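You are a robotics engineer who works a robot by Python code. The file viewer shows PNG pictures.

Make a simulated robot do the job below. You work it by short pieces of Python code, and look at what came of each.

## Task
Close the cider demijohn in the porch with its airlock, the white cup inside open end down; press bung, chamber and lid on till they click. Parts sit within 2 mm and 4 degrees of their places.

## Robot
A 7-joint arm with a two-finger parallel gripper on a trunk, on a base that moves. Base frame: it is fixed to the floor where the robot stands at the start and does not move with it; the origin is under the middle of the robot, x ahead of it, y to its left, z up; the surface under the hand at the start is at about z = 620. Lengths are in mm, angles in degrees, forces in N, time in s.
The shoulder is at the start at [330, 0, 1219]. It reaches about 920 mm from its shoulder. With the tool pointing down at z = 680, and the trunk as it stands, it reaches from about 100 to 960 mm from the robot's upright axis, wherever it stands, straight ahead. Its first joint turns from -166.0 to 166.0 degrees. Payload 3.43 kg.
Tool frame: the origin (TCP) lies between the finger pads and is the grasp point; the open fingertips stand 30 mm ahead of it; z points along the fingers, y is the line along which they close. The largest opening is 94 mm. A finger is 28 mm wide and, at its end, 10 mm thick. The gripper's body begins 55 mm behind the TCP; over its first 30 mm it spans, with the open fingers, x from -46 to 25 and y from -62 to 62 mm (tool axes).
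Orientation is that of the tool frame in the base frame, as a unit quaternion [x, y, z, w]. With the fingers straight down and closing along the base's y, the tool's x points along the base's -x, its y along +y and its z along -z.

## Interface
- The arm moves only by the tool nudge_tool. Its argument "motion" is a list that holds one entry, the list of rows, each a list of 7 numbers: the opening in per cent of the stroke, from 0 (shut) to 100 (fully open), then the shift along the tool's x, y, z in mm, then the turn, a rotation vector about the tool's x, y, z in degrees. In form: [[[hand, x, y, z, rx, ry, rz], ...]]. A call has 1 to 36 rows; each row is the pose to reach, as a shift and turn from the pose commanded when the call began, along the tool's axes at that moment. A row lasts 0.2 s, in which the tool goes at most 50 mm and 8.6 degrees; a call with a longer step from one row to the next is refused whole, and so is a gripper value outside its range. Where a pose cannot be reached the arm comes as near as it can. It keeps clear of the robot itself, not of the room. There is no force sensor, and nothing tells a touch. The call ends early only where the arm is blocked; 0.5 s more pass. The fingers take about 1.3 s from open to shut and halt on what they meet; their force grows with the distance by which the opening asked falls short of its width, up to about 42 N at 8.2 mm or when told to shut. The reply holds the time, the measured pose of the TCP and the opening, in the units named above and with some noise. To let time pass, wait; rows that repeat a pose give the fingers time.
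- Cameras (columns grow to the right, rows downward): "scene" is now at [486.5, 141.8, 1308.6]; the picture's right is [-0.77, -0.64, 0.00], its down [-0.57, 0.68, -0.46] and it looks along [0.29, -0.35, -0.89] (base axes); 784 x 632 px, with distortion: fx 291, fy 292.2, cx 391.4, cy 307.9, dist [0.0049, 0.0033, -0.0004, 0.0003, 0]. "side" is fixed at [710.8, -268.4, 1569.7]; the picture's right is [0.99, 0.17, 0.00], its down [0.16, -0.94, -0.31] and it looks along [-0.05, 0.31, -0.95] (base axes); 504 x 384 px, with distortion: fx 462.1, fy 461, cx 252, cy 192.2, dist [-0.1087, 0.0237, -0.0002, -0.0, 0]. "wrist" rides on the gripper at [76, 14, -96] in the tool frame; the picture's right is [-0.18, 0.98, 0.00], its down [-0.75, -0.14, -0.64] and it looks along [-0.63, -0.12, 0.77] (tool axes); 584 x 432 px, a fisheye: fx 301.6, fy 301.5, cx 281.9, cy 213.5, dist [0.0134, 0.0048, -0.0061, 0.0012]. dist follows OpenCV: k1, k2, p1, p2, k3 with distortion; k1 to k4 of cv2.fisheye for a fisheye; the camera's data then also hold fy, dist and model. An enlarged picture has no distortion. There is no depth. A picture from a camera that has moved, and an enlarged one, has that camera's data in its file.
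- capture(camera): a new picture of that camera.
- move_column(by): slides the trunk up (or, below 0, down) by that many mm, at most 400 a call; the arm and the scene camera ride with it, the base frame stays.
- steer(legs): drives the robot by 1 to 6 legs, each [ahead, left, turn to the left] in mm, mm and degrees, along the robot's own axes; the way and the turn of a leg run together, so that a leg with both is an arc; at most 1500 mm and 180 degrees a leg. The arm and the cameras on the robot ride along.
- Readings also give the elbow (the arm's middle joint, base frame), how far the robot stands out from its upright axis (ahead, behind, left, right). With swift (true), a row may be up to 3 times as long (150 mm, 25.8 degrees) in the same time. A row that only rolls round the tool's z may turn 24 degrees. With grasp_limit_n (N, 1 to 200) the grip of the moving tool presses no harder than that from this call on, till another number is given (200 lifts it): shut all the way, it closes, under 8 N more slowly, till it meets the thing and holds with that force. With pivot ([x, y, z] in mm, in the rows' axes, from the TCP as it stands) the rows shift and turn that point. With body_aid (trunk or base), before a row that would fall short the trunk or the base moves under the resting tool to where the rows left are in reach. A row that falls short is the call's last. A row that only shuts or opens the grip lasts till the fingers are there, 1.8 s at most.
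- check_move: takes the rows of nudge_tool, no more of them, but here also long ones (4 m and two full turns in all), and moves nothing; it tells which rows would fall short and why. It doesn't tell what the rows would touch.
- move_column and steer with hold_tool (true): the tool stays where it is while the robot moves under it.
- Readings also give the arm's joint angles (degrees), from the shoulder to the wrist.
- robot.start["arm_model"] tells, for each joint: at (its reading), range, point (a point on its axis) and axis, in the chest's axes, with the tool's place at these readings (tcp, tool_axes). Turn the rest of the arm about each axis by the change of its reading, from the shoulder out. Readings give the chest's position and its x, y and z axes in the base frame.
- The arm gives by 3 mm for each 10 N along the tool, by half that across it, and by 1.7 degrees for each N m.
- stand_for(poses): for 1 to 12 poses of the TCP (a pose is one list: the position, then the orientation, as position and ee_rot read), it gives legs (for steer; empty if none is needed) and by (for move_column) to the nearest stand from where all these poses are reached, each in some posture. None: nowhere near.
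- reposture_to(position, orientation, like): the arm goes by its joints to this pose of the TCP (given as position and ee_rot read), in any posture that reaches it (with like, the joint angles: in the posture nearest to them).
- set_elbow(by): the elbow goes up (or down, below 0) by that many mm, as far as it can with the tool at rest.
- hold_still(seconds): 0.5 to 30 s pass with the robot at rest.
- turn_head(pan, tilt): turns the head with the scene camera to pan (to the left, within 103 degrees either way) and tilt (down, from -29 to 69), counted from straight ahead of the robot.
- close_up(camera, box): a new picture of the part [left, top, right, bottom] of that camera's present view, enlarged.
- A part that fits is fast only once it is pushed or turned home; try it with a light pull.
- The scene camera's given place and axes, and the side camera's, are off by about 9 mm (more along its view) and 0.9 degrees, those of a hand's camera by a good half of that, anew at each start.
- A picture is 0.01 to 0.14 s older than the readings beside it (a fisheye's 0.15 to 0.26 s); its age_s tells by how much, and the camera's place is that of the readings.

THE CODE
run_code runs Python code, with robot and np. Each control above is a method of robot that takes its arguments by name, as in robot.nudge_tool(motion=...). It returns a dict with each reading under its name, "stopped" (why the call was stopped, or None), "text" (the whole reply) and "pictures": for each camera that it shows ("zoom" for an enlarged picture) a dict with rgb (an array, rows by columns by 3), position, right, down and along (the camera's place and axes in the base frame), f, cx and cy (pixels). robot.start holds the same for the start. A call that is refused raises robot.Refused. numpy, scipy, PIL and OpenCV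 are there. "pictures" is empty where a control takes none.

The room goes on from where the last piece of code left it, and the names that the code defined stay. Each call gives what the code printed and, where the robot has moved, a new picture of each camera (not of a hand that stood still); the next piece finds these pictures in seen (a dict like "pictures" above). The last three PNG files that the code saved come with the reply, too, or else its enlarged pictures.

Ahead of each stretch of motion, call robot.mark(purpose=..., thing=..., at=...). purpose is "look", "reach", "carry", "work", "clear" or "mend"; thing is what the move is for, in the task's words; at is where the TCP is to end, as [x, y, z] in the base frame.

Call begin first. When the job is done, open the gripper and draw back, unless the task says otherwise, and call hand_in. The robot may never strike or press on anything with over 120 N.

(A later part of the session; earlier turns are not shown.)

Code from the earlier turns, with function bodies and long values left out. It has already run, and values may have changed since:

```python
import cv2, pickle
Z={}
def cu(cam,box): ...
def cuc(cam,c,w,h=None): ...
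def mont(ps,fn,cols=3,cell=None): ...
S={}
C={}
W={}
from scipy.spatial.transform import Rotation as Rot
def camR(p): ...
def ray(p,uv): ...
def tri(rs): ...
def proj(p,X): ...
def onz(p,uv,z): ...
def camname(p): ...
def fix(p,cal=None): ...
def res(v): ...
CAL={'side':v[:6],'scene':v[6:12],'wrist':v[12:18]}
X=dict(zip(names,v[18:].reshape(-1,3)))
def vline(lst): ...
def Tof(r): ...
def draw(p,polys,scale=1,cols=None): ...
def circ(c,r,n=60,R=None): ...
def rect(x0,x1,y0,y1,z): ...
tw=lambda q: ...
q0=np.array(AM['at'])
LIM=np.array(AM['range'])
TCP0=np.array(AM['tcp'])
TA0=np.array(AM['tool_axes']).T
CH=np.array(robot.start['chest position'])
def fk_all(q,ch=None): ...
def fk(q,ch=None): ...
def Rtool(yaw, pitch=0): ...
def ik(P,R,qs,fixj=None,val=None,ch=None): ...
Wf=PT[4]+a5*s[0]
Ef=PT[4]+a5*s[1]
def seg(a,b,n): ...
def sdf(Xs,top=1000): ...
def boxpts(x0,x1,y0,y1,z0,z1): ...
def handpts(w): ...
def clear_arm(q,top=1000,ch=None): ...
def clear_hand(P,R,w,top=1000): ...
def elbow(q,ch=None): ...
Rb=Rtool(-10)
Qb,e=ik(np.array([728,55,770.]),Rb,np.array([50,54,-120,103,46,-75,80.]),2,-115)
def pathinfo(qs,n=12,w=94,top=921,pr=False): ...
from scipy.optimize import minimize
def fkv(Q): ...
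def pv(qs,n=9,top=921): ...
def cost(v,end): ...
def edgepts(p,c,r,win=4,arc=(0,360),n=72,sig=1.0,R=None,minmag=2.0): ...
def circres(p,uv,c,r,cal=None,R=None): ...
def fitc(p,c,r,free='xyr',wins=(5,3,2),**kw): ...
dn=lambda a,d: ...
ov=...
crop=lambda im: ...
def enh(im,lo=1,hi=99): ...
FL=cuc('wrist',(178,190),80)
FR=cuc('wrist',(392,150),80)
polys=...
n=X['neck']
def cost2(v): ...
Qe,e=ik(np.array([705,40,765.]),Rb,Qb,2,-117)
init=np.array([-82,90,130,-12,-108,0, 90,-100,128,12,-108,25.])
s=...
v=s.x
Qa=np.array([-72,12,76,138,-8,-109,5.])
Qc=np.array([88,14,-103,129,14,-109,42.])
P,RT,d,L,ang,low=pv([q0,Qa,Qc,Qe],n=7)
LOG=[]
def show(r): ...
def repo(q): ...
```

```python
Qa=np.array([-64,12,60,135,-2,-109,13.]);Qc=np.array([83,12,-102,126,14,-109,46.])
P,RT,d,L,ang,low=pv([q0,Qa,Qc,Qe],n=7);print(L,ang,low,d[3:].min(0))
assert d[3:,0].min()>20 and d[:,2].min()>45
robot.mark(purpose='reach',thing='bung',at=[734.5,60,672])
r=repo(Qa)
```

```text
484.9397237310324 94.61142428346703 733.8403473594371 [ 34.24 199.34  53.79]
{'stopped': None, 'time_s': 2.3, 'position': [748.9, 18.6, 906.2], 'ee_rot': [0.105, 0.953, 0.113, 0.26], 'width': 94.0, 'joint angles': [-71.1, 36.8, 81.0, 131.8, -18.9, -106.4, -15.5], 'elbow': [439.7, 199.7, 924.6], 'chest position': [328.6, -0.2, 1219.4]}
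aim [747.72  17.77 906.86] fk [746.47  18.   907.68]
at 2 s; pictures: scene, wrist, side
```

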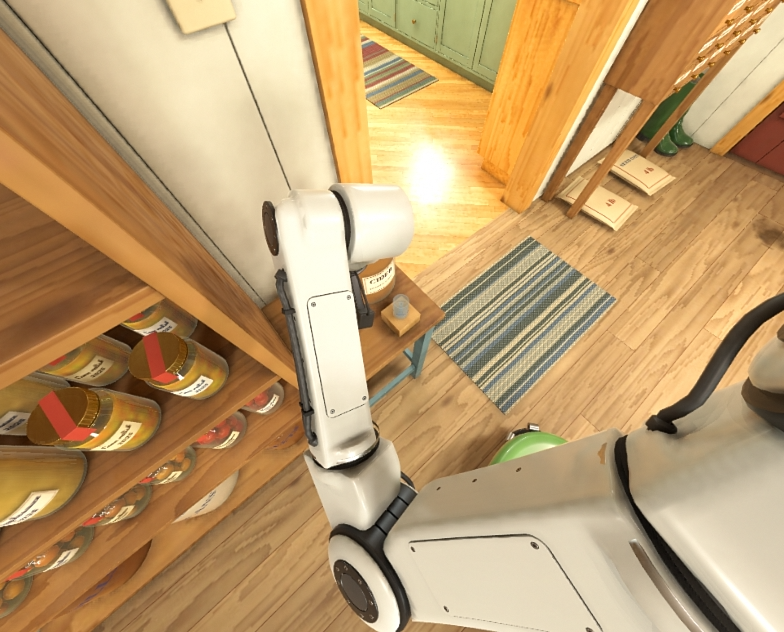

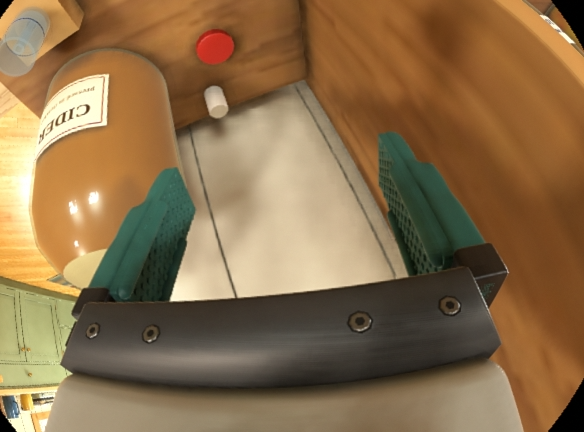

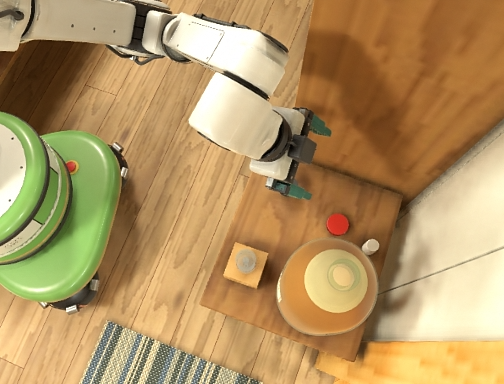

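```python
def fishproj(p,Xs):
    q=fix(p);c=(np.atleast_2d(Xs)-q['position'])@camR(q)
    if p.get('model')=='fisheye':
        r=np.hypot(c[:,0],c[:,1]);th=np.arctan2(r,c[:,2]);k=p['dist'];td=th*(1+k[0]*th**2+k[1]*th**4+k[2]*th**6+k[3]*th**8)
        return np.c_[p['cx']+p['f']*td*c[:,0]/r,p['cy']+p['fy']*td*c[:,1]/r]
    x=c[:,0]/c[:,2];y=c[:,1]/c[:,2];r2=x*x+y*y;k=p['dist'];d=1+k[0]*r2+k[1]*r2**2
    return np.c_[p['cx']+p['f']*x*d,p['cy']+p['fy']*y*d]
def cap(cam):
    p=robot.capture(camera=cam)['pictures'][cam];p['cam']=cam;return p
def zoomat(cam,Xw,rad,minw=64,full=None):
    p=full or cap(cam);uv=fishproj(p,Xw)[0];dist=np.linalg.norm(np.array(Xw)-p['position'])
    H,Wd=p['rgb'].shape[:2];w=min(max(minw,2*rad/dist*p['f']),H-2)
    if not(0<uv[0]<Wd and 0<uv[1]<H): return None
    c=np.clip(uv,[w/2,w/2],[Wd-w/2-1,H-w/2-1]);z=cuc(cam,c,w);z['cam']=cam;z['stop']=len(LOG);return z
for d in(S,C,W,Z):
    for p in d.values():p['stop']=0
W1={n:zoomat('wrist',X[k],40) for n,k in(('lid','lid'),('cup','cup'),('ch','tube'))}
S1={'f1':zoomat('side',Tof(r)[0]+Tof(r)[1]@[0,-50,20],40),'f2':zoomat('side',Tof(r)[0]+Tof(r)[1]@[0,50,20],40)}
mont([draw(W1[n],ov[n]) for n in W1],'a.png',3)
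def camclear(q):
    F=fk_all(q);p,R=fk(q);c=p+R@[86,16,-108];R4,t4=F[4];a=R4@Ef+t4;b=R4@Wf+t4;t=np.clip((c-a)@(b-a)/((b-a)@(b-a)),0,1);return np.linalg.norm(c-a-t*(b-a))
qn=np.array(r['joint angles'])
for n,q in dict(q0=q0,Qa=Qa,qn=qn,Qc=Qc,Qe=Qe).items():print(n,camclear(q))
p,R=Tof(r);qs=qn
for j1 in range(-70,80,15):
    qs,e=ik(p,R,qs,0,j1);print(qs.round(),round(e,1),elbow(qs).round(),camclear(qs).round())
wp=cap('wrist');print((wp['position']-p)@R, R.T@camR(wp))
```

```text
q0 154.13049317138834
Qa 71.98694642458932
qn 99.46597536584765
Qc 76.45650203336403
Qe 99.73524475126501
[ -70.   44.   85.  130.  -24. -103.  -24.] 0.0 [453. 233. 957.] 112.0
[-55.  90. 109. 127. -44. -77. -69.] 0.0 [ 570.  283. 1207.] 174.0
[-40. 110. 127. 126. -48. -61. -91.] 0.0 [ 621.  206. 1326.] 180.0
[ -25.  120.  142.  126.  -46.  -50. -108.] 0.0 [ 642.  121. 1382.] 180.0
[ -18.  122.  147.  126.  -47.  -49. -114.] 13.8 [ 650.   82. 1390.] 180.0
[ -14.  122.  147.  126.  -50.  -53. -115.] 33.4 [ 656.   61. 1387.] 179.0
[ -10.  121.  147.  127.  -52.  -56. -117.] 53.0 [ 661.   39. 1384.] 179.0
[  -6.  120.  147.  127.  -54.  -60. -120.] 72.8 [ 664.   17. 1381.] 179.0
[  -2.  120.  147.  128.  -56.  -63. -122.] 92.8 [ 666.   -6. 1377.] 178.0
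[   2.  119.  147.  129.  -57.  -67. -126.] 113.3 [ 666.  -30. 1374.] 177.0
[ 77.52  13.97 -97.5 ] [[-0.18 -0.75 -0.63]
 [ 0.98 -0.14 -0.12]
 [-0.   -0.64  0.77]]
at 2 s; pictures: a.png
```

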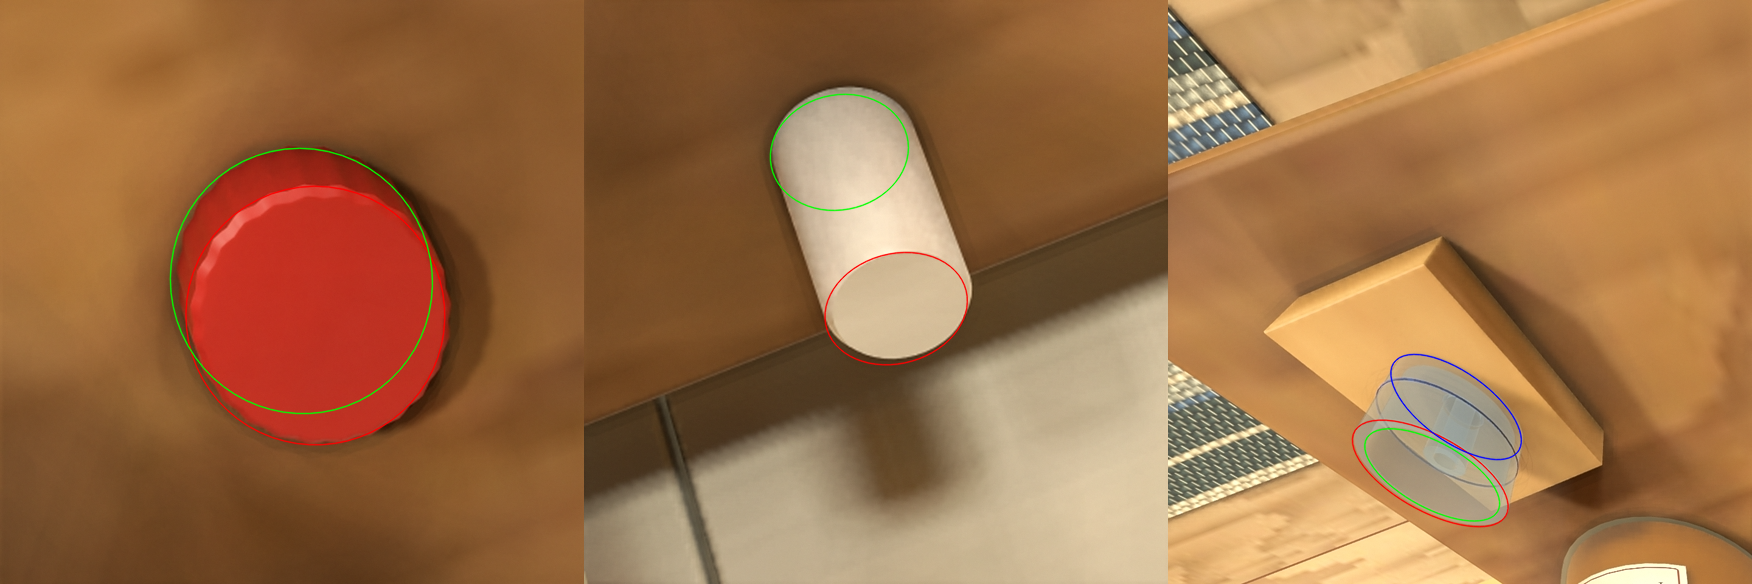

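```python
print(np.array([[camclear(np.r_[qn[:5],j6,j7]) for j7 in range(-30,100,15)] for j6 in(-110,-100,-90,-80,-70)]).round())
def camclearv(qs,n=9):
    Q=np.concatenate([np.linspace(a,b,n) for a,b in zip(qs[:-1],qs[1:])]);F=fkv(Q);R,t=F[-1];c=R@(TCP0+TA0@[86,16,-108])+t;R4,t4=F[4]
    a=R4@Ef+t4;b=R4@Wf+t4;s=np.clip(((c-a)*(b-a)).sum(1)/((b-a)**2).sum(1),0,1);return np.linalg.norm(c-a-s[:,None]*(b-a),axis=1)
def pen(qs):
    P,RT,d,L,ang,low=pv(qs);qq=np.array(qs[1:])
    return L+1.5*ang+10*max(0,40-d[:,0].min())+10*max(0,50-d[:,2].min())+10*max(0,730-low)+20*np.sum(np.maximum(0,LIM[:,0]+6-qq))+20*np.sum(np.maximum(0,qq-LIM[:,1]+6))+20*np.sum(np.maximum(0,qq[:,3]-134))+20*max(0,98-camclearv(qs).min())
def nm(f,init,n=4000):
    init=np.array(init,float);k=len(init)
    return minimize(f,init,method='Nelder-Mead',options=dict(maxfev=n,adaptive=True,initial_simplex=init+np.r_[np.zeros((1,k)),np.eye(k)*8]))
for yaw in(-10,60):
    Qe_,e=ik(np.array([700,35,765.]),Rtool(yaw),Qe-[0,0,0,0,0,0,yaw+10],2,-120);print(yaw,Qe_,camclear(Qe_))
    for nv,init in((1,[0,0,0,125,0,-105,-20]),(2,[-75,8,80,125,-8,-105,-25,80,15,-105,122,15,-100,-20])):
        s=nm(lambda v:pen([qn]+list(v.reshape(-1,7))+[Qe_]),init)
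        qs=[qn]+list(s.x.reshape(-1,7))+[Qe_];P,RT,d,L,ang,low=pv(qs,n=5)
        print(s.x.reshape(-1,7).round(),round(s.fun),round(L),round(ang),low);print(np.c_[P,RT[:,:,2]*100,d,camclearv(qs,5)].round())
```

```text
[[113.  94.  79.  70.  69.  75.  83.  92.  99.]
 [124. 108.  94.  86.  84.  87.  92.  97. 101.]
 [135. 120. 108. 101.  97.  97.  99. 100. 101.]
 [144. 132. 121. 112. 107. 104. 102. 100. 101.]
 [152. 140. 130. 121. 114. 108. 103. 100. 101.]]
-10 [  57.64   62.9  -120.    123.2    50.98  -82.95   85.46] 99.96487332752854
[[ 96.  16. -96. 130.  58. -94.  -6.]] 911 636 163 732.1900436194974
[[ 746.   18.  907.   52.   16.  -84.   60.  240.   69.   99.]
 [ 852.  -43. 1062.   82.   14.  -55.   90.  104.  129.  101.]
 [ 867.  -56. 1079.   82.   22.  -54.  113.   75.  148.  103.]
 [ 822.  -35.  965.   59.   39.  -70.  104.  119.   62.  106.]
 [ 726.   42.  861.   28.   69.  -67.   50.  226.   68.  108.]
 [ 726.   42.  861.   28.   69.  -67.   50.  226.   68.  108.]
 [ 708.   62.  826.   12.   58.  -81.   40.  248.   80.   99.]
 [ 693.   66.  795.    1.   41.  -91.   43.  256.   85.   99.]
 [ 688.   55.  773.   -3.   21.  -98.   42.  258.   88.  100.]
 [ 700.   35.  765.    0.   -0. -100.   52.  257.   78.  100.]]
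[[ -87.   -0.   75.  134.   -2.  -98.  -10.]
 [ 106.    2. -103.  132.   28.  -97.  -39.]] 452 217 142 728.2763188812855
[[ 746.   18.  907.   52.   16.  -84.   60.  240.   69.   99.]
 [ 747.   14.  898.   53.   12.  -84.   64.  232.   59.  101.]
 [ 749.   12.  892.   55.   10.  -83.   67.  223.   53.  102.]
 [ 751.   12.  888.   57.    9.  -82.   68.  214.   51.  103.]
 [ 752.   14.  885.   58.    9.  -81.   69.  206.   54.  105.]
 [ 752.   14.  885.   58.    9.  -81.   69.  206.   54.  105.]
 [ 756.   16.  879.   56.   18.  -81.   68.  198.   53.  112.]
 [ 762.   14.  878.   55.   26.  -79.   71.  187.   54.  120.]
 [ 762.    7.  873.   54.   34.  -77.   81.  182.   52.  128.]
 [ 754.    2.  863.   51.   41.  -76.   90.  186.   50.  136.]
 [ 754.    2.  863.   51.   41.  -76.   90.  186.   50.  136.]
 [ 731.   44.  825.   33.   42.  -85.   49.  226.   67.  109.]
 [ 706.   61.  791.   16.   34.  -93.   42.  253.   85.   98.]
 [ 692.   55.  768.    4.   19.  -98.   40.  270.   87.  100.]
 [ 700.   35.  765.    0.   -0. -100.   52.  257.   78.  100.]]
60 [  57.64   62.89 -120.    123.2    50.97  -82.96   15.46] 109.10664759830351
[[  77.   11. -106.  127.    2. -109.  -18.]] 748 538 117 734.8995589039658
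[[ 746.   18.  907.   52.   16.  -84.   60.  240.   69.   99.]
 [ 829.  -30. 1038.   73.    1.  -68.   64.  133.  109.   99.]
 [ 840.  -37. 1039.   72.  -10.  -69.   52.  112.  128.   99.]
 [ 799.  -16.  929.   54.  -12.  -83.   40.  148.   66.   99.]
 [ 714.   55.  816.   29.   -1.  -96.   51.  239.   94.   99.]
 [ 714.   55.  816.   29.   -1.  -96.   51.  239.   94.   99.]
 [ 721.   68.  800.   28.    4.  -96.   43.  232.  105.   99.]
 [ 716.   71.  782.   21.    7.  -98.   40.  237.  102.  101.]
 [ 707.   60.  769.   11.    5.  -99.   50.  241.   92.  105.]
 [ 700.   35.  765.    0.   -0. -100.   66.  238.   72.  109.]]
[[ -87.    0.   81.  128.   12. -108.  -16.]
 [  98.    0. -104.  126.   13. -109.  -20.]] 309 185 82 730.000233970829
[[ 746.   18.  907.   52.   16.  -84.   60.  240.   69.   99.]
 [ 744.   25.  882.   48.   19.  -85.   53.  236.   64.   99.]
 [ 738.   28.  858.   43.   22.  -87.   52.  235.   61.   99.]
 [ 731.   27.  837.   37.   24.  -90.   58.  235.   60.   98.]
 [ 724.   20.  819.   30.   24.  -92.   71.  234.   58.   98.]
 [ 724.   20.  819.   30.   24.  -92.   71.  234.   58.   98.]
 [ 723.   20.  816.   29.   24.  -93.   72.  234.   59.   99.]
 [ 722.   20.  813.   27.   24.  -93.   73.  234.   59.   99.]
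 [ 721.   20.  809.   26.   24.  -94.   74.  234.   60.  100.]
 [ 719.   20.  805.   25.   24.  -94.   75.  234.   61.  101.]
 [ 719.   20.  805.   25.   24.  -94.   75.  234.   61.  101.]
 [ 714.   40.  785.   20.   21.  -96.   68.  236.   69.  100.]
 [ 704.   51.  769.   13.   18.  -98.   72.  242.   79.  102.]
 [ 697.   48.  760.    6.   11.  -99.   68.  246.   81.  105.]
 [ 700.   35.  765.    0.   -0. -100.   66.  238.   72.  109.]]
at 2 s; pictures: none, as the robot has not moved
```

```python
Qa=np.array([-85,4,90,127,0,-108,-30.]);Qc=np.array([96,5,-104,125,8,-108,-26.])
Qe,e=ik(np.array([705,38,760.]),Rtool(55),np.array([57.6,62.9,-120,123,51,-83,20]),2,-120)
qs=[qn,Qa,Qc,Qe];P,RT,d,L,ang,low=pv(qs,n=5);print(Qe,L,ang,low);print(np.c_[P,RT[:,:,2]*100,d,camclearv(qs,5)].round())
assert d[:,0].min()>30 and d[:,2].min()>40
r=repo(Qa)
```

```text
[  56.46   62.95 -120.    121.73   51.17  -81.99   20.49] 335.9963542088317 86.36830424710062 727.800050697975
[[ 746.   18.  907.   52.   16.  -84.   60.  240.   69.   99.]
 [ 735.    5.  875.   46.   14.  -87.   75.  243.   50.  103.]
 [ 725.  -15.  849.   41.   12.  -90.   88.  243.   31.  107.]
 [ 717.  -41.  830.   37.    8.  -93.  104.  240.   14.  111.]
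 [ 713.  -71.  819.   33.    4.  -94.  123.  232.   -2.  115.]
 [ 713.  -71.  819.   33.    4.  -94.  123.  232.   -2.  115.]
 [ 739.  -51.  838.   37.    7.  -93.  106.  207.  -12.  114.]
 [ 752.  -44.  846.   38.    7.  -92.   97.  193.  -11.  113.]
 [ 744.  -37.  832.   34.    6.  -94.   92.  201.   -5.  111.]
 [ 718.  -18.  801.   26.    9.  -96.   86.  228.   25.  110.]
 [ 718.  -18.  801.   26.    9.  -96.   86.  228.   25.  110.]
 [ 722.   12.  785.   23.   11.  -97.   77.  225.   49.  105.]
 [ 716.   35.  769.   17.   12.  -98.   75.  231.   63.  104.]
 [ 707.   43.  759.    8.    8.  -99.   70.  236.   73.  105.]
 [ 705.   38.  760.    0.    0. -100.   61.  234.   71.  108.]]
Traceback (most recent call last):
  File "code18", line 5, in <module>
    assert d[:,0].min()>30 and d[:,2].min()>40
           ^^^^^^^^^^^^^^^^^^^^^^^^^^^^^^^^^^^
AssertionError
at 2 s; pictures: none, as the robot has not moved
```

```python
def pen(qs):
    P,RT,d,L,ang,low=pv(qs);qq=np.array(qs[1:]);cc=camclearv(qs)
    return L+1.5*ang+10*max(0,55-d[:,0].min())+10*max(0,60-d[:,2].min())+10*max(0,728-low)+20*np.sum(np.maximum(0,LIM[:,0]+6-qq))+20*np.sum(np.maximum(0,qq-LIM[:,1]+6))+20*np.sum(np.maximum(0,qq[:,3]-134))+20*max(0,104-cc[8:].min())+20*np.sum(np.maximum(0,3-qq[:,1]))
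s=nm(lambda v:pen([qn]+list(v.reshape(-1,7))+[Qe]),[-87,3,81,129,8,-108,-22,98,3,-104,127,13,-109,-25],6000)
Qa,Qc=s.x.reshape(-1,7);qs=[qn,Qa,Qc,Qe];P,RT,d,L,ang,low=pv(qs,n=5);print(Qa,Qc,L,ang,low);print(np.c_[P,RT[:,:,2]*100,d,camclearv(qs,5)].round())
if d[:,0].min()>45 and d[:,2].min()>50: r=repo(Qa)
```

```text
[ -89.3     3.     83.55  134.      8.63 -103.71  -16.36] [  90.49    3.    -99.47  125.16   16.06 -108.98  -29.69] 203.31865832479912 87.38779998237654 729.9999810344129
[[ 746.   18.  907.   52.   16.  -84.   60.  240.   69.   99.]
 [ 744.   21.  892.   52.   18.  -84.   57.  236.   64.  101.]
 [ 741.   23.  880.   51.   19.  -84.   56.  230.   61.  102.]
 [ 740.   24.  872.   50.   22.  -84.   58.  225.   60.  103.]
 [ 739.   25.  869.   48.   24.  -84.   61.  219.   62.  104.]
 [ 739.   25.  869.   48.   24.  -84.   61.  219.   62.  104.]
 [ 748.   32.  867.   45.   26.  -86.   55.  208.   67.  106.]
 [ 749.   30.  855.   40.   25.  -88.   61.  204.   64.  108.]
 [ 738.   27.  831.   32.   24.  -92.   71.  214.   62.  111.]
 [ 716.   31.  800.   21.   25.  -94.   74.  232.   62.  114.]
 [ 716.   31.  800.   21.   25.  -94.   74.  232.   62.  114.]
 [ 718.   49.  786.   18.   22.  -96.   66.  231.   72.  107.]
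 [ 712.   60.  772.   12.   18.  -98.   62.  236.   83.  104.]
 [ 704.   56.  761.    5.   11.  -99.   59.  240.   85.  105.]
 [ 705.   38.  760.    0.    0. -100.   61.  234.   71.  108.]]
{'stopped': None, 'time_s': 4.3, 'position': [739.8, 25.5, 868.3], 'ee_rot': [-0.215, 0.936, 0.065, 0.271], 'width': 94.0, 'joint angles': [-86.6, 6.2, 82.6, 133.9, 6.8, -104.7, -20.0], 'elbow': [369.7, 40.8, 849.7], 'chest position': [328.6, -0.3, 1218.9]}
aim [738.8   25.2  868.89] fk [737.47  25.31 869.27]
at 4 s; pictures: scene, wrist, side
```

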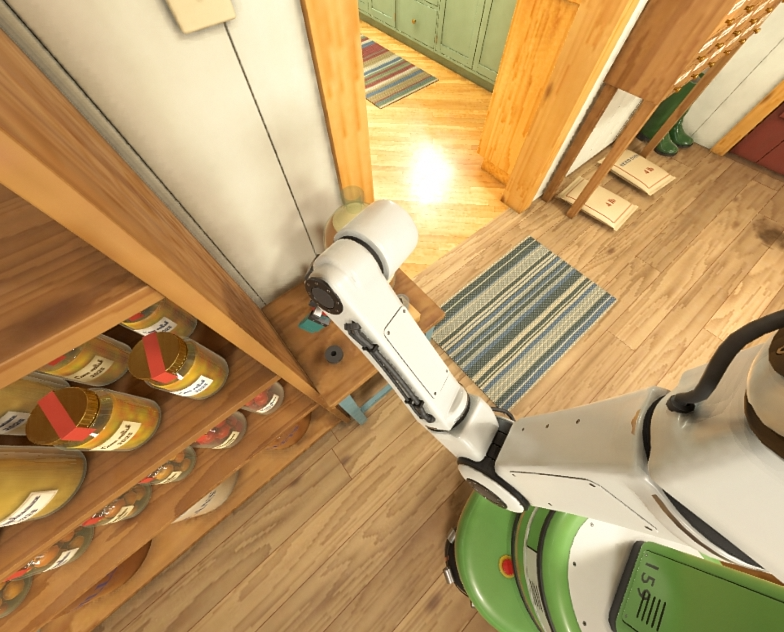

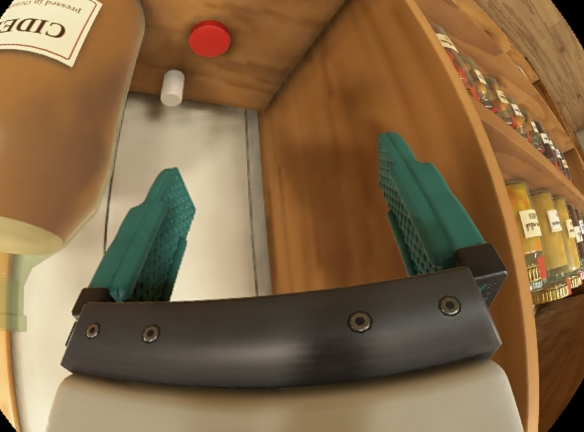

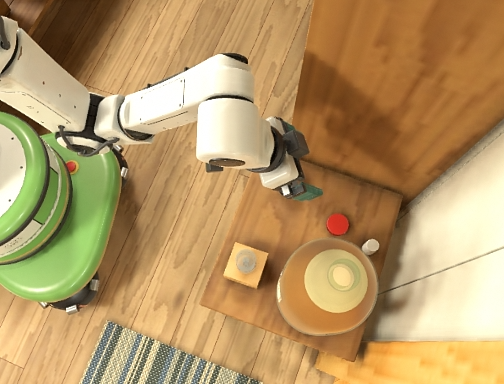

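```python
r2=r
W2={n:zoomat('wrist',X[k],40) for n,k in(('lid','lid'),('cup','cup'))}
W2['neck']=cu('wrist',[0,245,100,345]);W2['neck'].update(cam='wrist',stop=len(LOG))
C2={'neck':zoomat('scene',X['neck']-[0,0,10],40,56)}
ov['neck']=[circ(X['neck'],22.5),circ(X['neck'],17)]
mont([draw(W2[n],ov[n]) for n in W2]+[W2['neck'],enh(C2['neck']['rgb'])[:584,100:684],draw(C2['neck'],ov['neck'])[:584,100:684]],'a.png',3)
p,R=Tof(r);wp=cap('wrist');print(p-(wp['position']-R@[76,14,-96]))
```

```text
[1.34 0.51 0.68]
at 4 s; pictures: a.png
```

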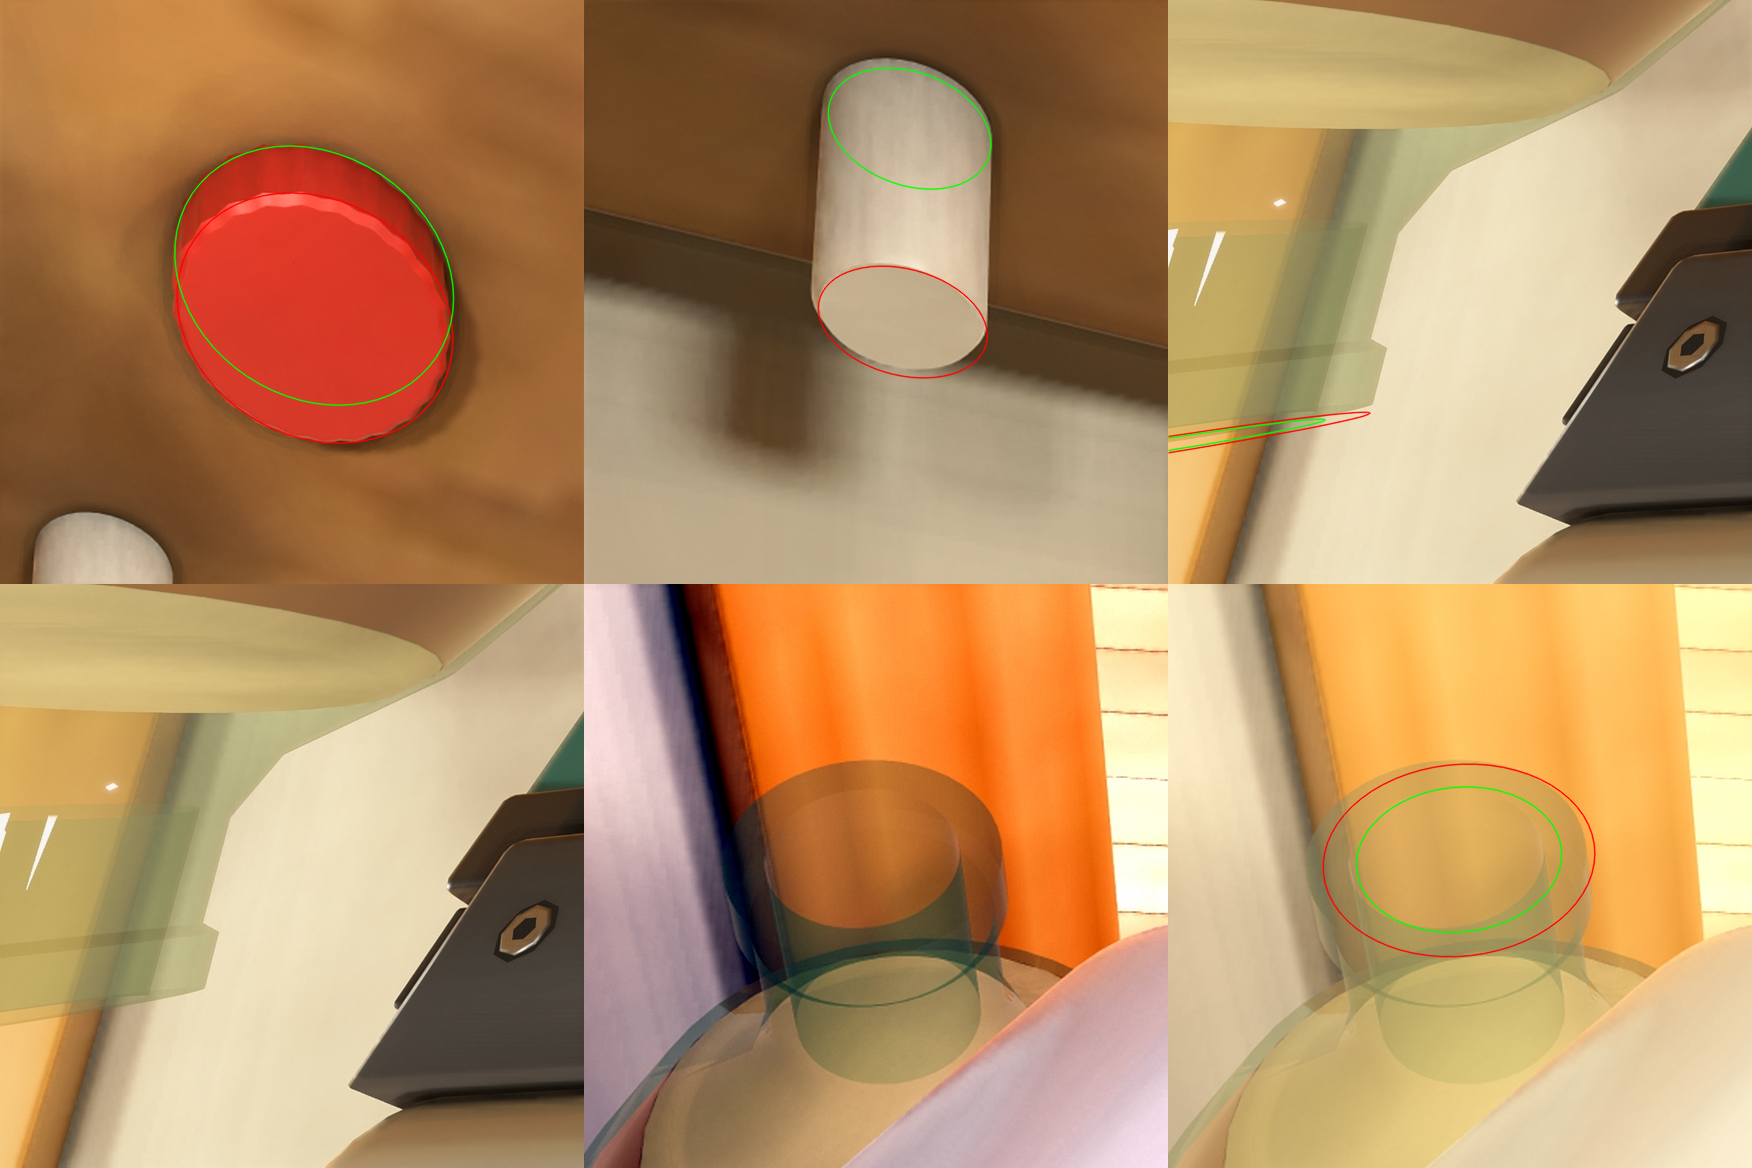

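```python
qn=np.array(r['joint angles'])
s=nm(lambda v:pen([qn,v,Qe]),Qc,3000);Qc=s.x
qs=[qn,Qc,Qe];P,RT,d,L,ang,low=pv(qs,n=5);print(Qc,L,ang,low);print(np.c_[P,RT[:,:,2]*100,d,camclearv(qs,5)].round())
if d[:,0].min()>45 and d[:,2].min()>50:
    r=repo(Qc);r3=r
    qn=np.array(r['joint angles'])
    W3={n:zoomat('wrist',X[k],40) for n,k in(('lid','lid'),('cup','cup'),('bung','bung'))}
    C3={'neck':zoomat('scene',X['neck']-[0,0,10],40,56)}
    P,RT,d,L,ang,low=pv([qn,Qe],n=7);print(np.c_[P,RT[:,:,2]*100,d,camclearv([qn,Qe],7)].round())
    p,R=Tof(r);wp=cap('wrist');print(p-(wp['position']-R@[76,14,-96]))
```

```text
[  89.11    3.37  -99.96  125.43   16.07 -108.44  -28.05] 194.9738698783087 52.134399417667204 729.9999810344129
[[ 737.   25.  870.   48.   24.  -84.   61.  220.   63.  107.]
 [ 758.   31.  881.   48.   25.  -84.   55.  197.   69.  108.]
 [ 760.   27.  869.   43.   24.  -87.   63.  192.   63.  109.]
 [ 743.   27.  837.   33.   23.  -91.   70.  208.   61.  111.]
 [ 716.   41.  801.   22.   25.  -94.   68.  234.   70.  112.]
 [ 716.   41.  801.   22.   25.  -94.   68.  234.   70.  112.]
 [ 717.   58.  787.   18.   23.  -96.   63.  233.   79.  106.]
 [ 710.   66.  772.   12.   18.  -98.   57.  238.   88.  104.]
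 [ 704.   59.  761.    5.   11.  -99.   57.  241.   87.  105.]
 [ 705.   38.  760.    0.    0. -100.   61.  234.   71.  108.]]
{'stopped': None, 'time_s': 11.6, 'position': [715.6, 41.1, 801.6], 'ee_rot': [-0.39, 0.905, 0.074, 0.153], 'width': 94.0, 'joint angles': [92.8, 3.3, -103.6, 125.9, 15.9, -108.6, -28.1], 'elbow': [364.7, -13.8, 844.3], 'chest position': [328.6, -0.3, 1218.7]}
aim [716.47  41.16 801.47] fk [714.91  40.72 802.42]
[[ 715.   41.  803.   22.   25.  -94.   69.  235.   71.  112.]
 [ 713.   52.  790.   19.   23.  -95.   66.  237.   77.  108.]
 [ 708.   59.  778.   15.   21.  -97.   67.  241.   84.  105.]
 [ 703.   62.  767.   11.   18.  -98.   61.  244.   88.  104.]
 [ 699.   59.  759.    7.   13.  -99.   60.  245.   88.  105.]
 [ 699.   50.  756.    3.    7. -100.   63.  243.   83.  106.]
 [ 705.   38.  760.    0.    0. -100.   61.  234.   71.  108.]]
[-0.67  0.45  2.03]
at 12 s; pictures: scene, wrist, side, 063_zoom.png, 065_zoom.png, 067_zoom.png
```

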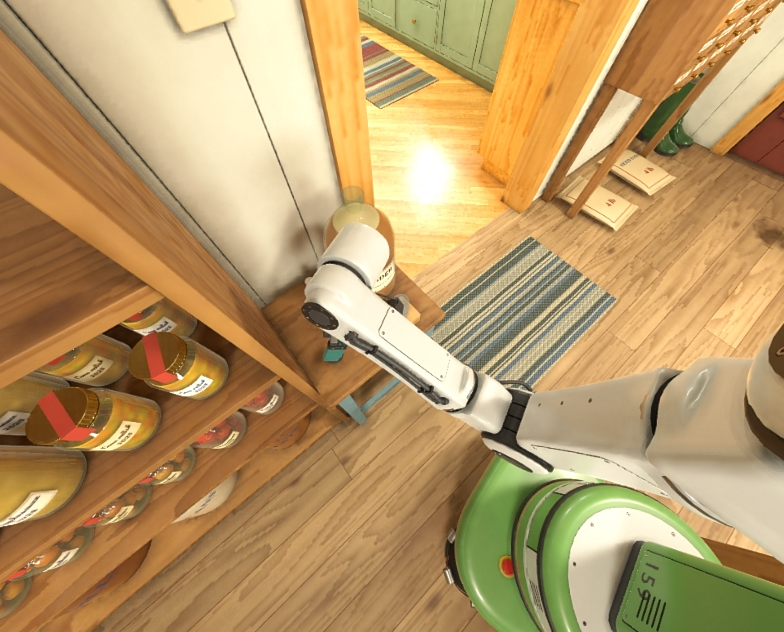

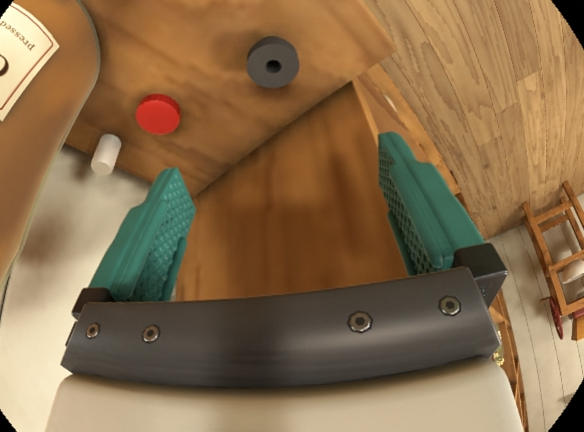

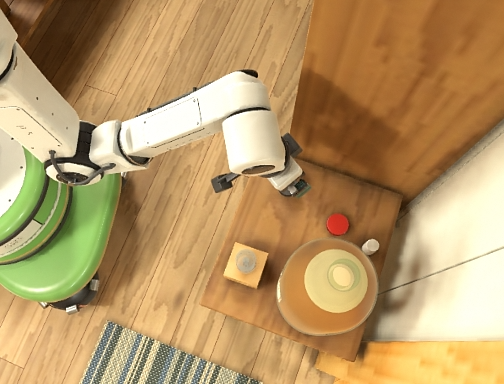

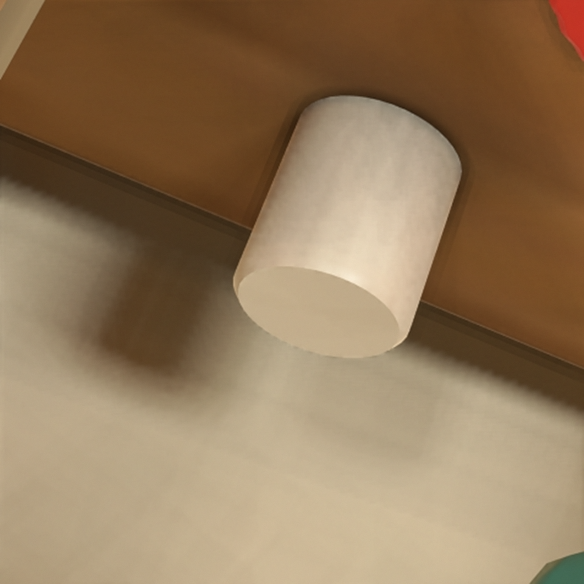

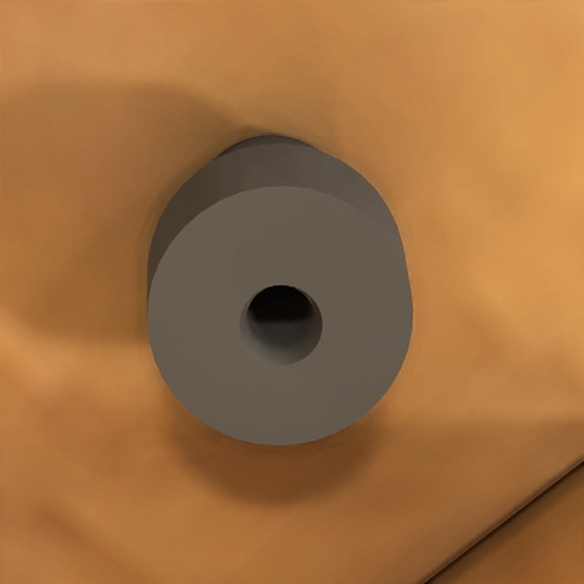

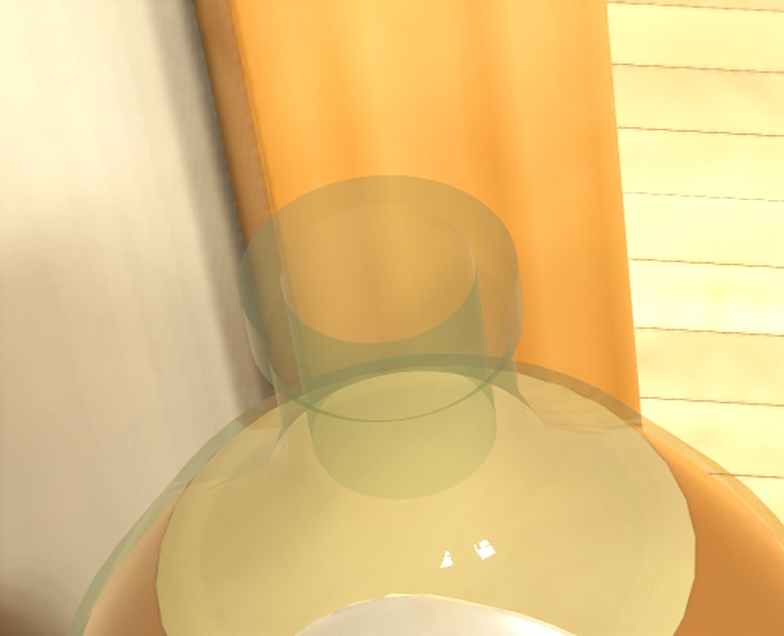

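```python
Qe,e=ik(np.array([722,48,745.]),Rtool(55),Qe,2,-121)
P,RT,d,L,ang,low=pv([qn,Qe],n=7);print(Qe,low);print(np.c_[P,RT[:,:,2]*100,d,camclearv([qn,Qe],7)].round())
if d[:,0].min()>33 and d[:,2].min()>50:
    r=repo(Qe);r4=r
    qn=np.array(r['joint angles'])
    W4={n:zoomat('wrist',X[k],40) for n,k in(('lid','lid'),('cup','cup'),('bung','bung'))}
    C4={'neck':zoomat('scene',X['neck']-[0,0,10],40,56)}
    p,R=Tof(r);wp=cap('wrist');print(p-(wp['position']-R@[76,14,-96]),clear_arm(qn))
    mont([draw(W4[n],ov[n]) for n in W4 if W4[n]]+[draw(W3[n],ov[n]) for n in W3],'a.png',3)
```

```text
[  51.51   65.19 -121.    116.98   53.02  -76.94   21.85] 708.2058742330221
[[ 715.   41.  803.   22.   25.  -94.   69.  235.   71.  112.]
 [ 714.   57.  785.   19.   24.  -95.   63.  237.   79.  108.]
 [ 709.   68.  768.   14.   22.  -97.   59.  241.   89.  107.]
 [ 705.   72.  753.    9.   18.  -98.   51.  244.   95.  107.]
 [ 703.   68.  743.    5.   13.  -99.   49.  242.   94.  109.]
 [ 708.   59.  740.    2.    7. -100.   52.  235.   86.  111.]
 [ 722.   48.  745.    0.   -0. -100.   48.  219.   72.  113.]]
{'stopped': None, 'time_s': 14.7, 'position': [721.7, 48.0, 744.5], 'ee_rot': [-0.462, 0.887, 0.0, 0.002], 'width': 94.0, 'joint angles': [52.5, 63.8, -120.3, 117.4, 52.0, -78.4, 21.1], 'elbow': [552.9, -237.7, 1039.7], 'chest position': [328.6, -0.3, 1219.4]}
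aim [722.  48. 745.] fk [720.72  47.96 746.42]
[ 0.32  0.47 -0.7 ] [ 48.21 240.05 110.23]
at 15 s; pictures: scene, wrist, side, a.png
```

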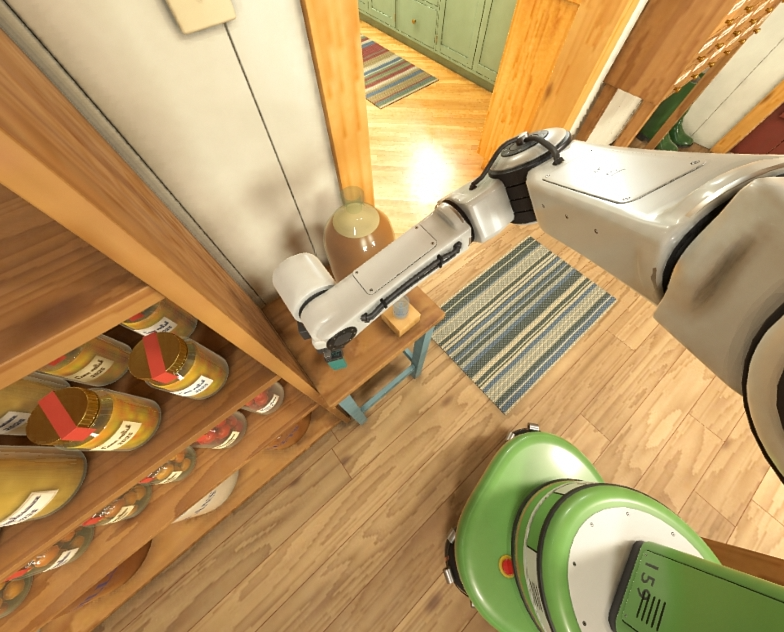

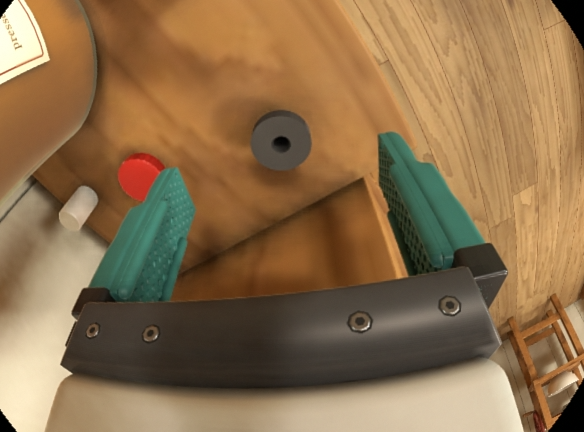

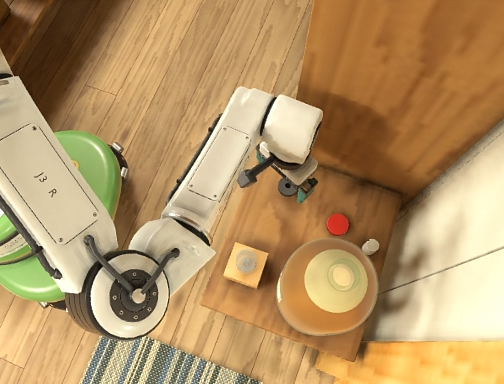

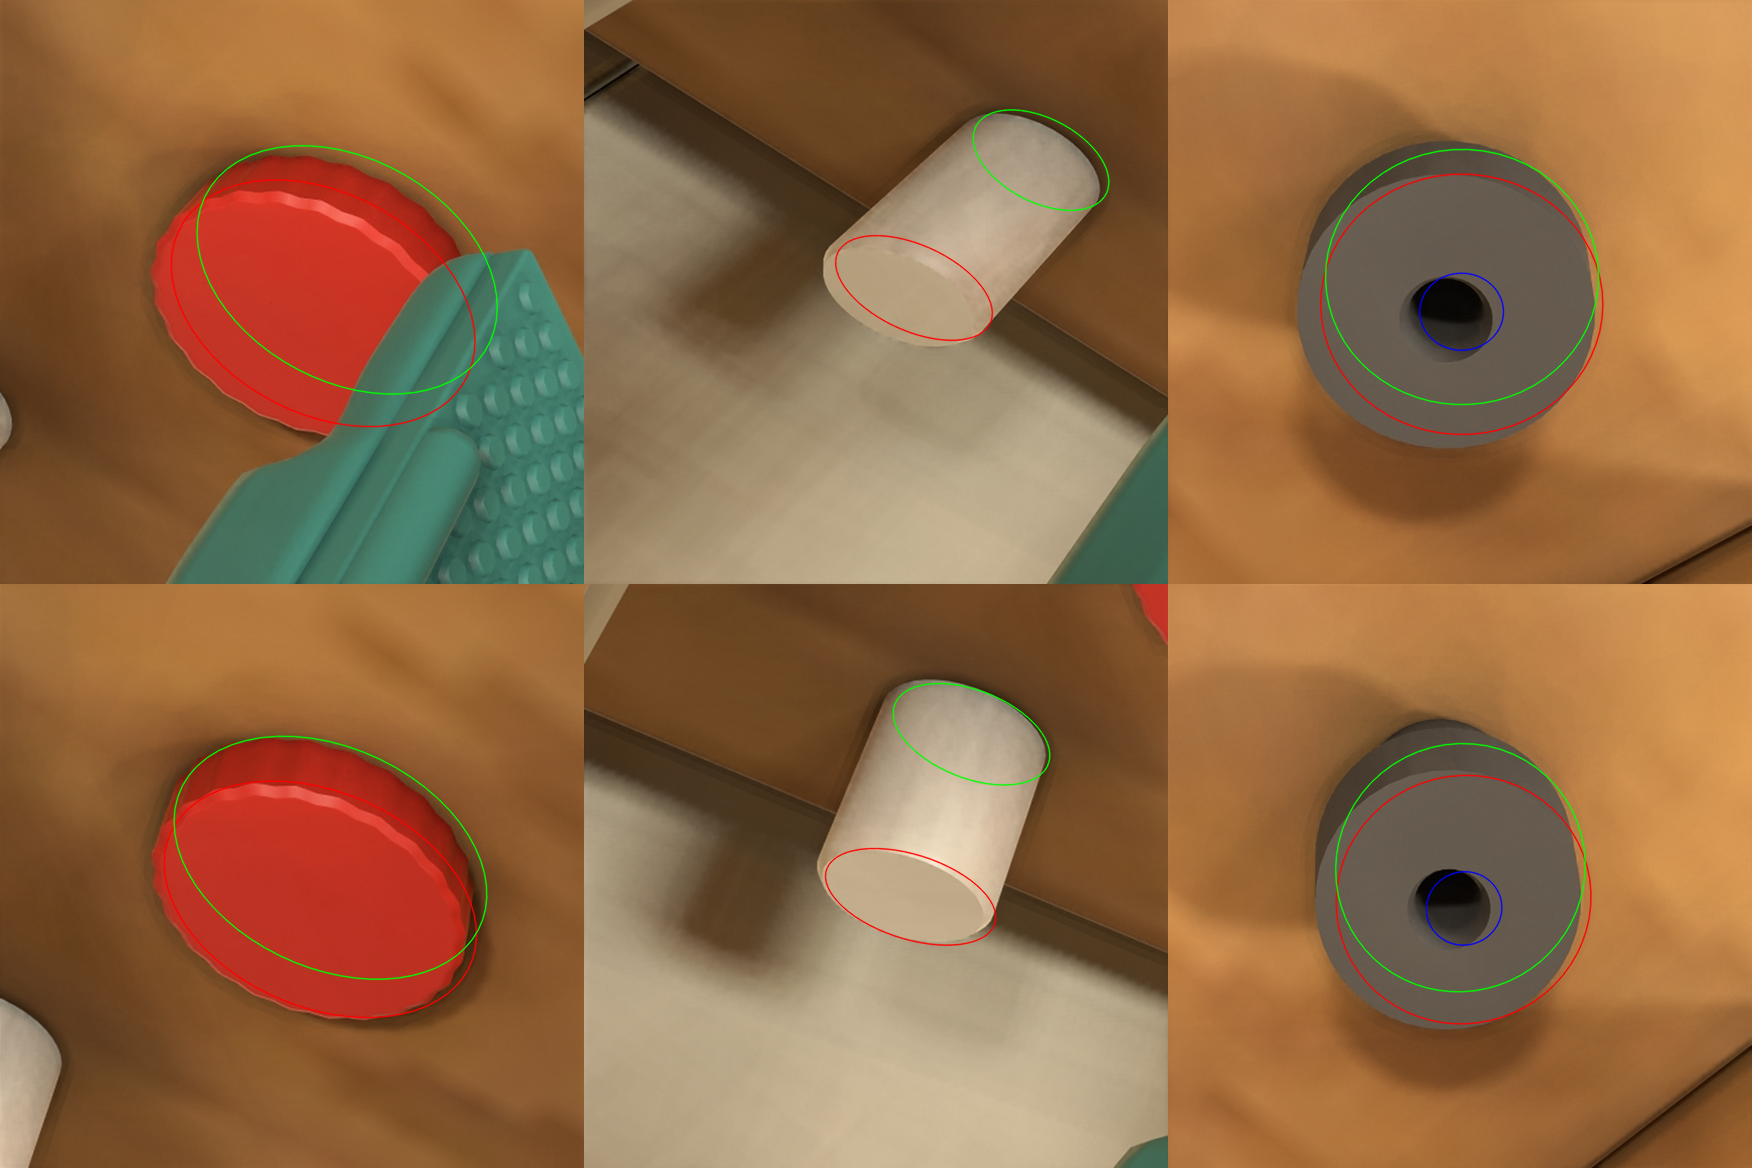

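```python
BIAS=np.array([1.35,0,-0.9])
STOPS=[robot.start]+LOG
def toolat(k):
    r=([robot.start]+LOG)[k];ch=np.array(r['chest position']);ch=CH+[0,0,(ch[2]-CH[2]) if abs(ch[2]-CH[2])>1.0 else 0]
    p,R=fk(np.array(r['joint angles']),ch);return p+BIAS,R
for k in range(5):
    p,R=toolat(k);pr,Rr=Tof(STOPS[k]);print(k,p-pr,np.degrees(Rot.from_matrix(R@Rr.T).as_rotvec()))
hes=[toolat(k)[1].T@camR(D['lid']) for k,D in enumerate((W,W1,W2,W3,W4))]
HER=Rot.from_matrix(hes).mean().as_matrix();print([np.degrees(Rot.from_matrix(HER.T@h).as_rotvec()).round(2).tolist() for h in hes])
HEP=np.array([76,14,-96.])
SC0={k:np.array(C['lid'][k]) for k in('position','right','down','along')}
FL['stop']=FR['stop']=0
def fix(p,cal=None):
    cal=cal or CAL;c=cal[p['cam']]
    if p['cam']=='wrist':
        k=p.get('stop',len(LOG));P,R=toolc(k,cal);pos=P+R@HEP;R=R@HER
    elif p['cam']=='scene':
        dz=p['position'][2]-SC0['position'][2];pos=SC0['position']+[0,0,dz if abs(dz)>1.5 else 0];R=camR(SC0)
    else: pos=np.array(p['position']);R=camR(p)
    Uu,_,Vt=np.linalg.svd(R);R=Uu@Vt
    q=dict(p);q['position']=pos+R@c[:3];q['right'],q['down'],q['along']=(R@Rot.from_rotvec(np.radians(c[3:])).as_matrix()).T
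    return q
TC={}
def toolc(k,cal=None):
    cal=cal or CAL
    if k not in TC:TC[k]=toolat(k)
    P,R=TC[k];d=cal.get(k)
    if d is None:return P,R
    return P+d[:3],Rot.from_rotvec(np.radians(d[3:])).as_matrix()@R
EO=[] # (feature,picture,edge points)
FE={'bung':np.r_[X['bung'],21.1],'lid':np.r_[X['lid'],23],'cup':np.r_[X['cup'],12.1],'ch':np.r_[X['chtop'],19.1],'neck':np.r_[824.6,-152,920,23.]}
ims=[]
def addE(n,p,c=None,r=None,wins=(14,7,4,2),free='xy',show=True,**kw):
    c=FE[n][:3] if c is None else c;r=FE[n][3] if r is None else r
    v,uv,i=fitc(p,c,r,free,wins,**kw);EO.append((n,p,uv));print(n,p['cam'],p.get('stop'),v,i)
    im=p['rgb'].copy()
    for a in uv:cv2.circle(im,(int(round(a[0])),int(round(a[1]))),1,(0,255,0),-1)
    m=uv.mean(0).astype(int);x0=int(np.clip(m[0]-190,0,im.shape[1]-380));y0=int(np.clip(m[1]-190,0,im.shape[0]-380));ims.append(im[y0:y0+380,x0:x0+380])
    return v
for n in('bung','lid','cup','ch'):
    for D in(S,C,W):addE(n,D[n],wins=(5,3,2))
addE('lid',W1['lid'],wins=(6,3,2));addE('cup',W1['cup'],wins=(6,3,2));addE('ch',W1['ch'],wins=(5,3,2))
addE('lid',W2['lid'],wins=(6,3,2));addE('cup',W2['cup'],wins=(6,3,2))
for D in(W3,W4):
    addE('bung',D['bung'],c=FE['bung'][:3]+[1.8,-1.2,0],wins=(8,4,2));addE('cup',D['cup'],c=FE['cup'][:3]+[1.8,-1.2,0],wins=(8,4,2))
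addE('neck',C4['neck'],wins=(8,4,2),arc=(-120,40));addE('neck',S['neck'],wins=(8,4,2),arc=(-30,130));addE('neck',W['neck'],wins=(8,4,2),arc=(-50,50))
mont(ims,'a.png',6)
```

```text
0 [-1.14  0.45 -0.27] [ 0.09 -0.01 -0.1 ]
1 [-1.08 -0.6   0.38] [0.03 0.   0.14]
2 [-0.98 -0.09  0.37] [ 0.14 -0.04  0.06]
3 [ 0.66 -0.28  0.42] [-0.01 -0.07  0.03]
4 [0.37 0.06 0.82] [-0.01 -0.06 -0.03]
[[-0.11, -0.01, 0.02], [-0.01, 0.07, -0.04], [0.06, -0.09, 0.01], [-0.03, -0.01, 0.0], [0.09, 0.04, 0.0]]
bung side 0 [734.49  60.23 649.17  21.1 ] (69, 70, 0.19)
bung scene 0 [734.69  60.22 649.17  21.1 ] (67, 68, 0.18)
bung wrist 0 [734.33  59.03 649.17  21.1 ] (62, 64, 0.21)
lid side 0 [850.78  -0.3  630.14  23.  ] (72, 72, 0.39)
lid scene 0 [851.29  -0.38 630.14  23.  ] (70, 72, 0.63)
lid wrist 0 [850.72  -1.   630.14  23.  ] (61, 71, 0.5)
cup side 0 [922.01 -40.27 659.78  12.1 ] (46, 58, 0.28)
cup scene 0 [922.62 -40.   659.78  12.1 ] (56, 62, 0.31)
cup wrist 0 [921.72 -40.71 659.78  12.1 ] (56, 64, 0.36)
ch side 0 [ 676.3  -121.14  720.21   19.1 ] (65, 67, 0.27)
ch scene 0 [ 676.75 -120.67  720.21   19.1 ] (68, 69, 0.21)
ch wrist 0 [ 676.55 -121.54  720.21   19.1 ] (59, 63, 0.25)
lid wrist 1 [851.65  -0.67 630.14  23.  ] (52, 70, 0.59)
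cup wrist 1 [922.62 -40.32 659.78  12.1 ] (61, 64, 0.28)
ch wrist 1 [ 676.92 -120.6   720.21   19.1 ] (67, 70, 0.3)
lid wrist 2 [852.46  -0.44 630.14  23.  ] (52, 70, 0.64)
cup wrist 2 [923.27 -39.91 659.78  12.1 ] (63, 66, 0.33)
bung wrist 3 [736.94  59.03 649.17  21.1 ] (39, 64, 0.38)
cup wrist 3 [926.01 -41.32 659.78  12.1 ] (65, 69, 0.21)
bung wrist 4 [737.8   59.79 649.17  21.1 ] (25, 31, 0.49)
cup wrist 4 [925.11 -41.8  659.78  12.1 ] (15, 19, 0.55)
neck scene 4 [ 824.73 -152.76  920.     23.  ] (7, 14, 0.56)
neck side 0 [ 825.34 -154.42  920.     23.  ] (72, 72, 0.22)
neck wrist 0 [ 826.23 -154.1   920.     23.  ] (72, 72, 0.16)
at 15 s; pictures: none, as the robot has not moved
```

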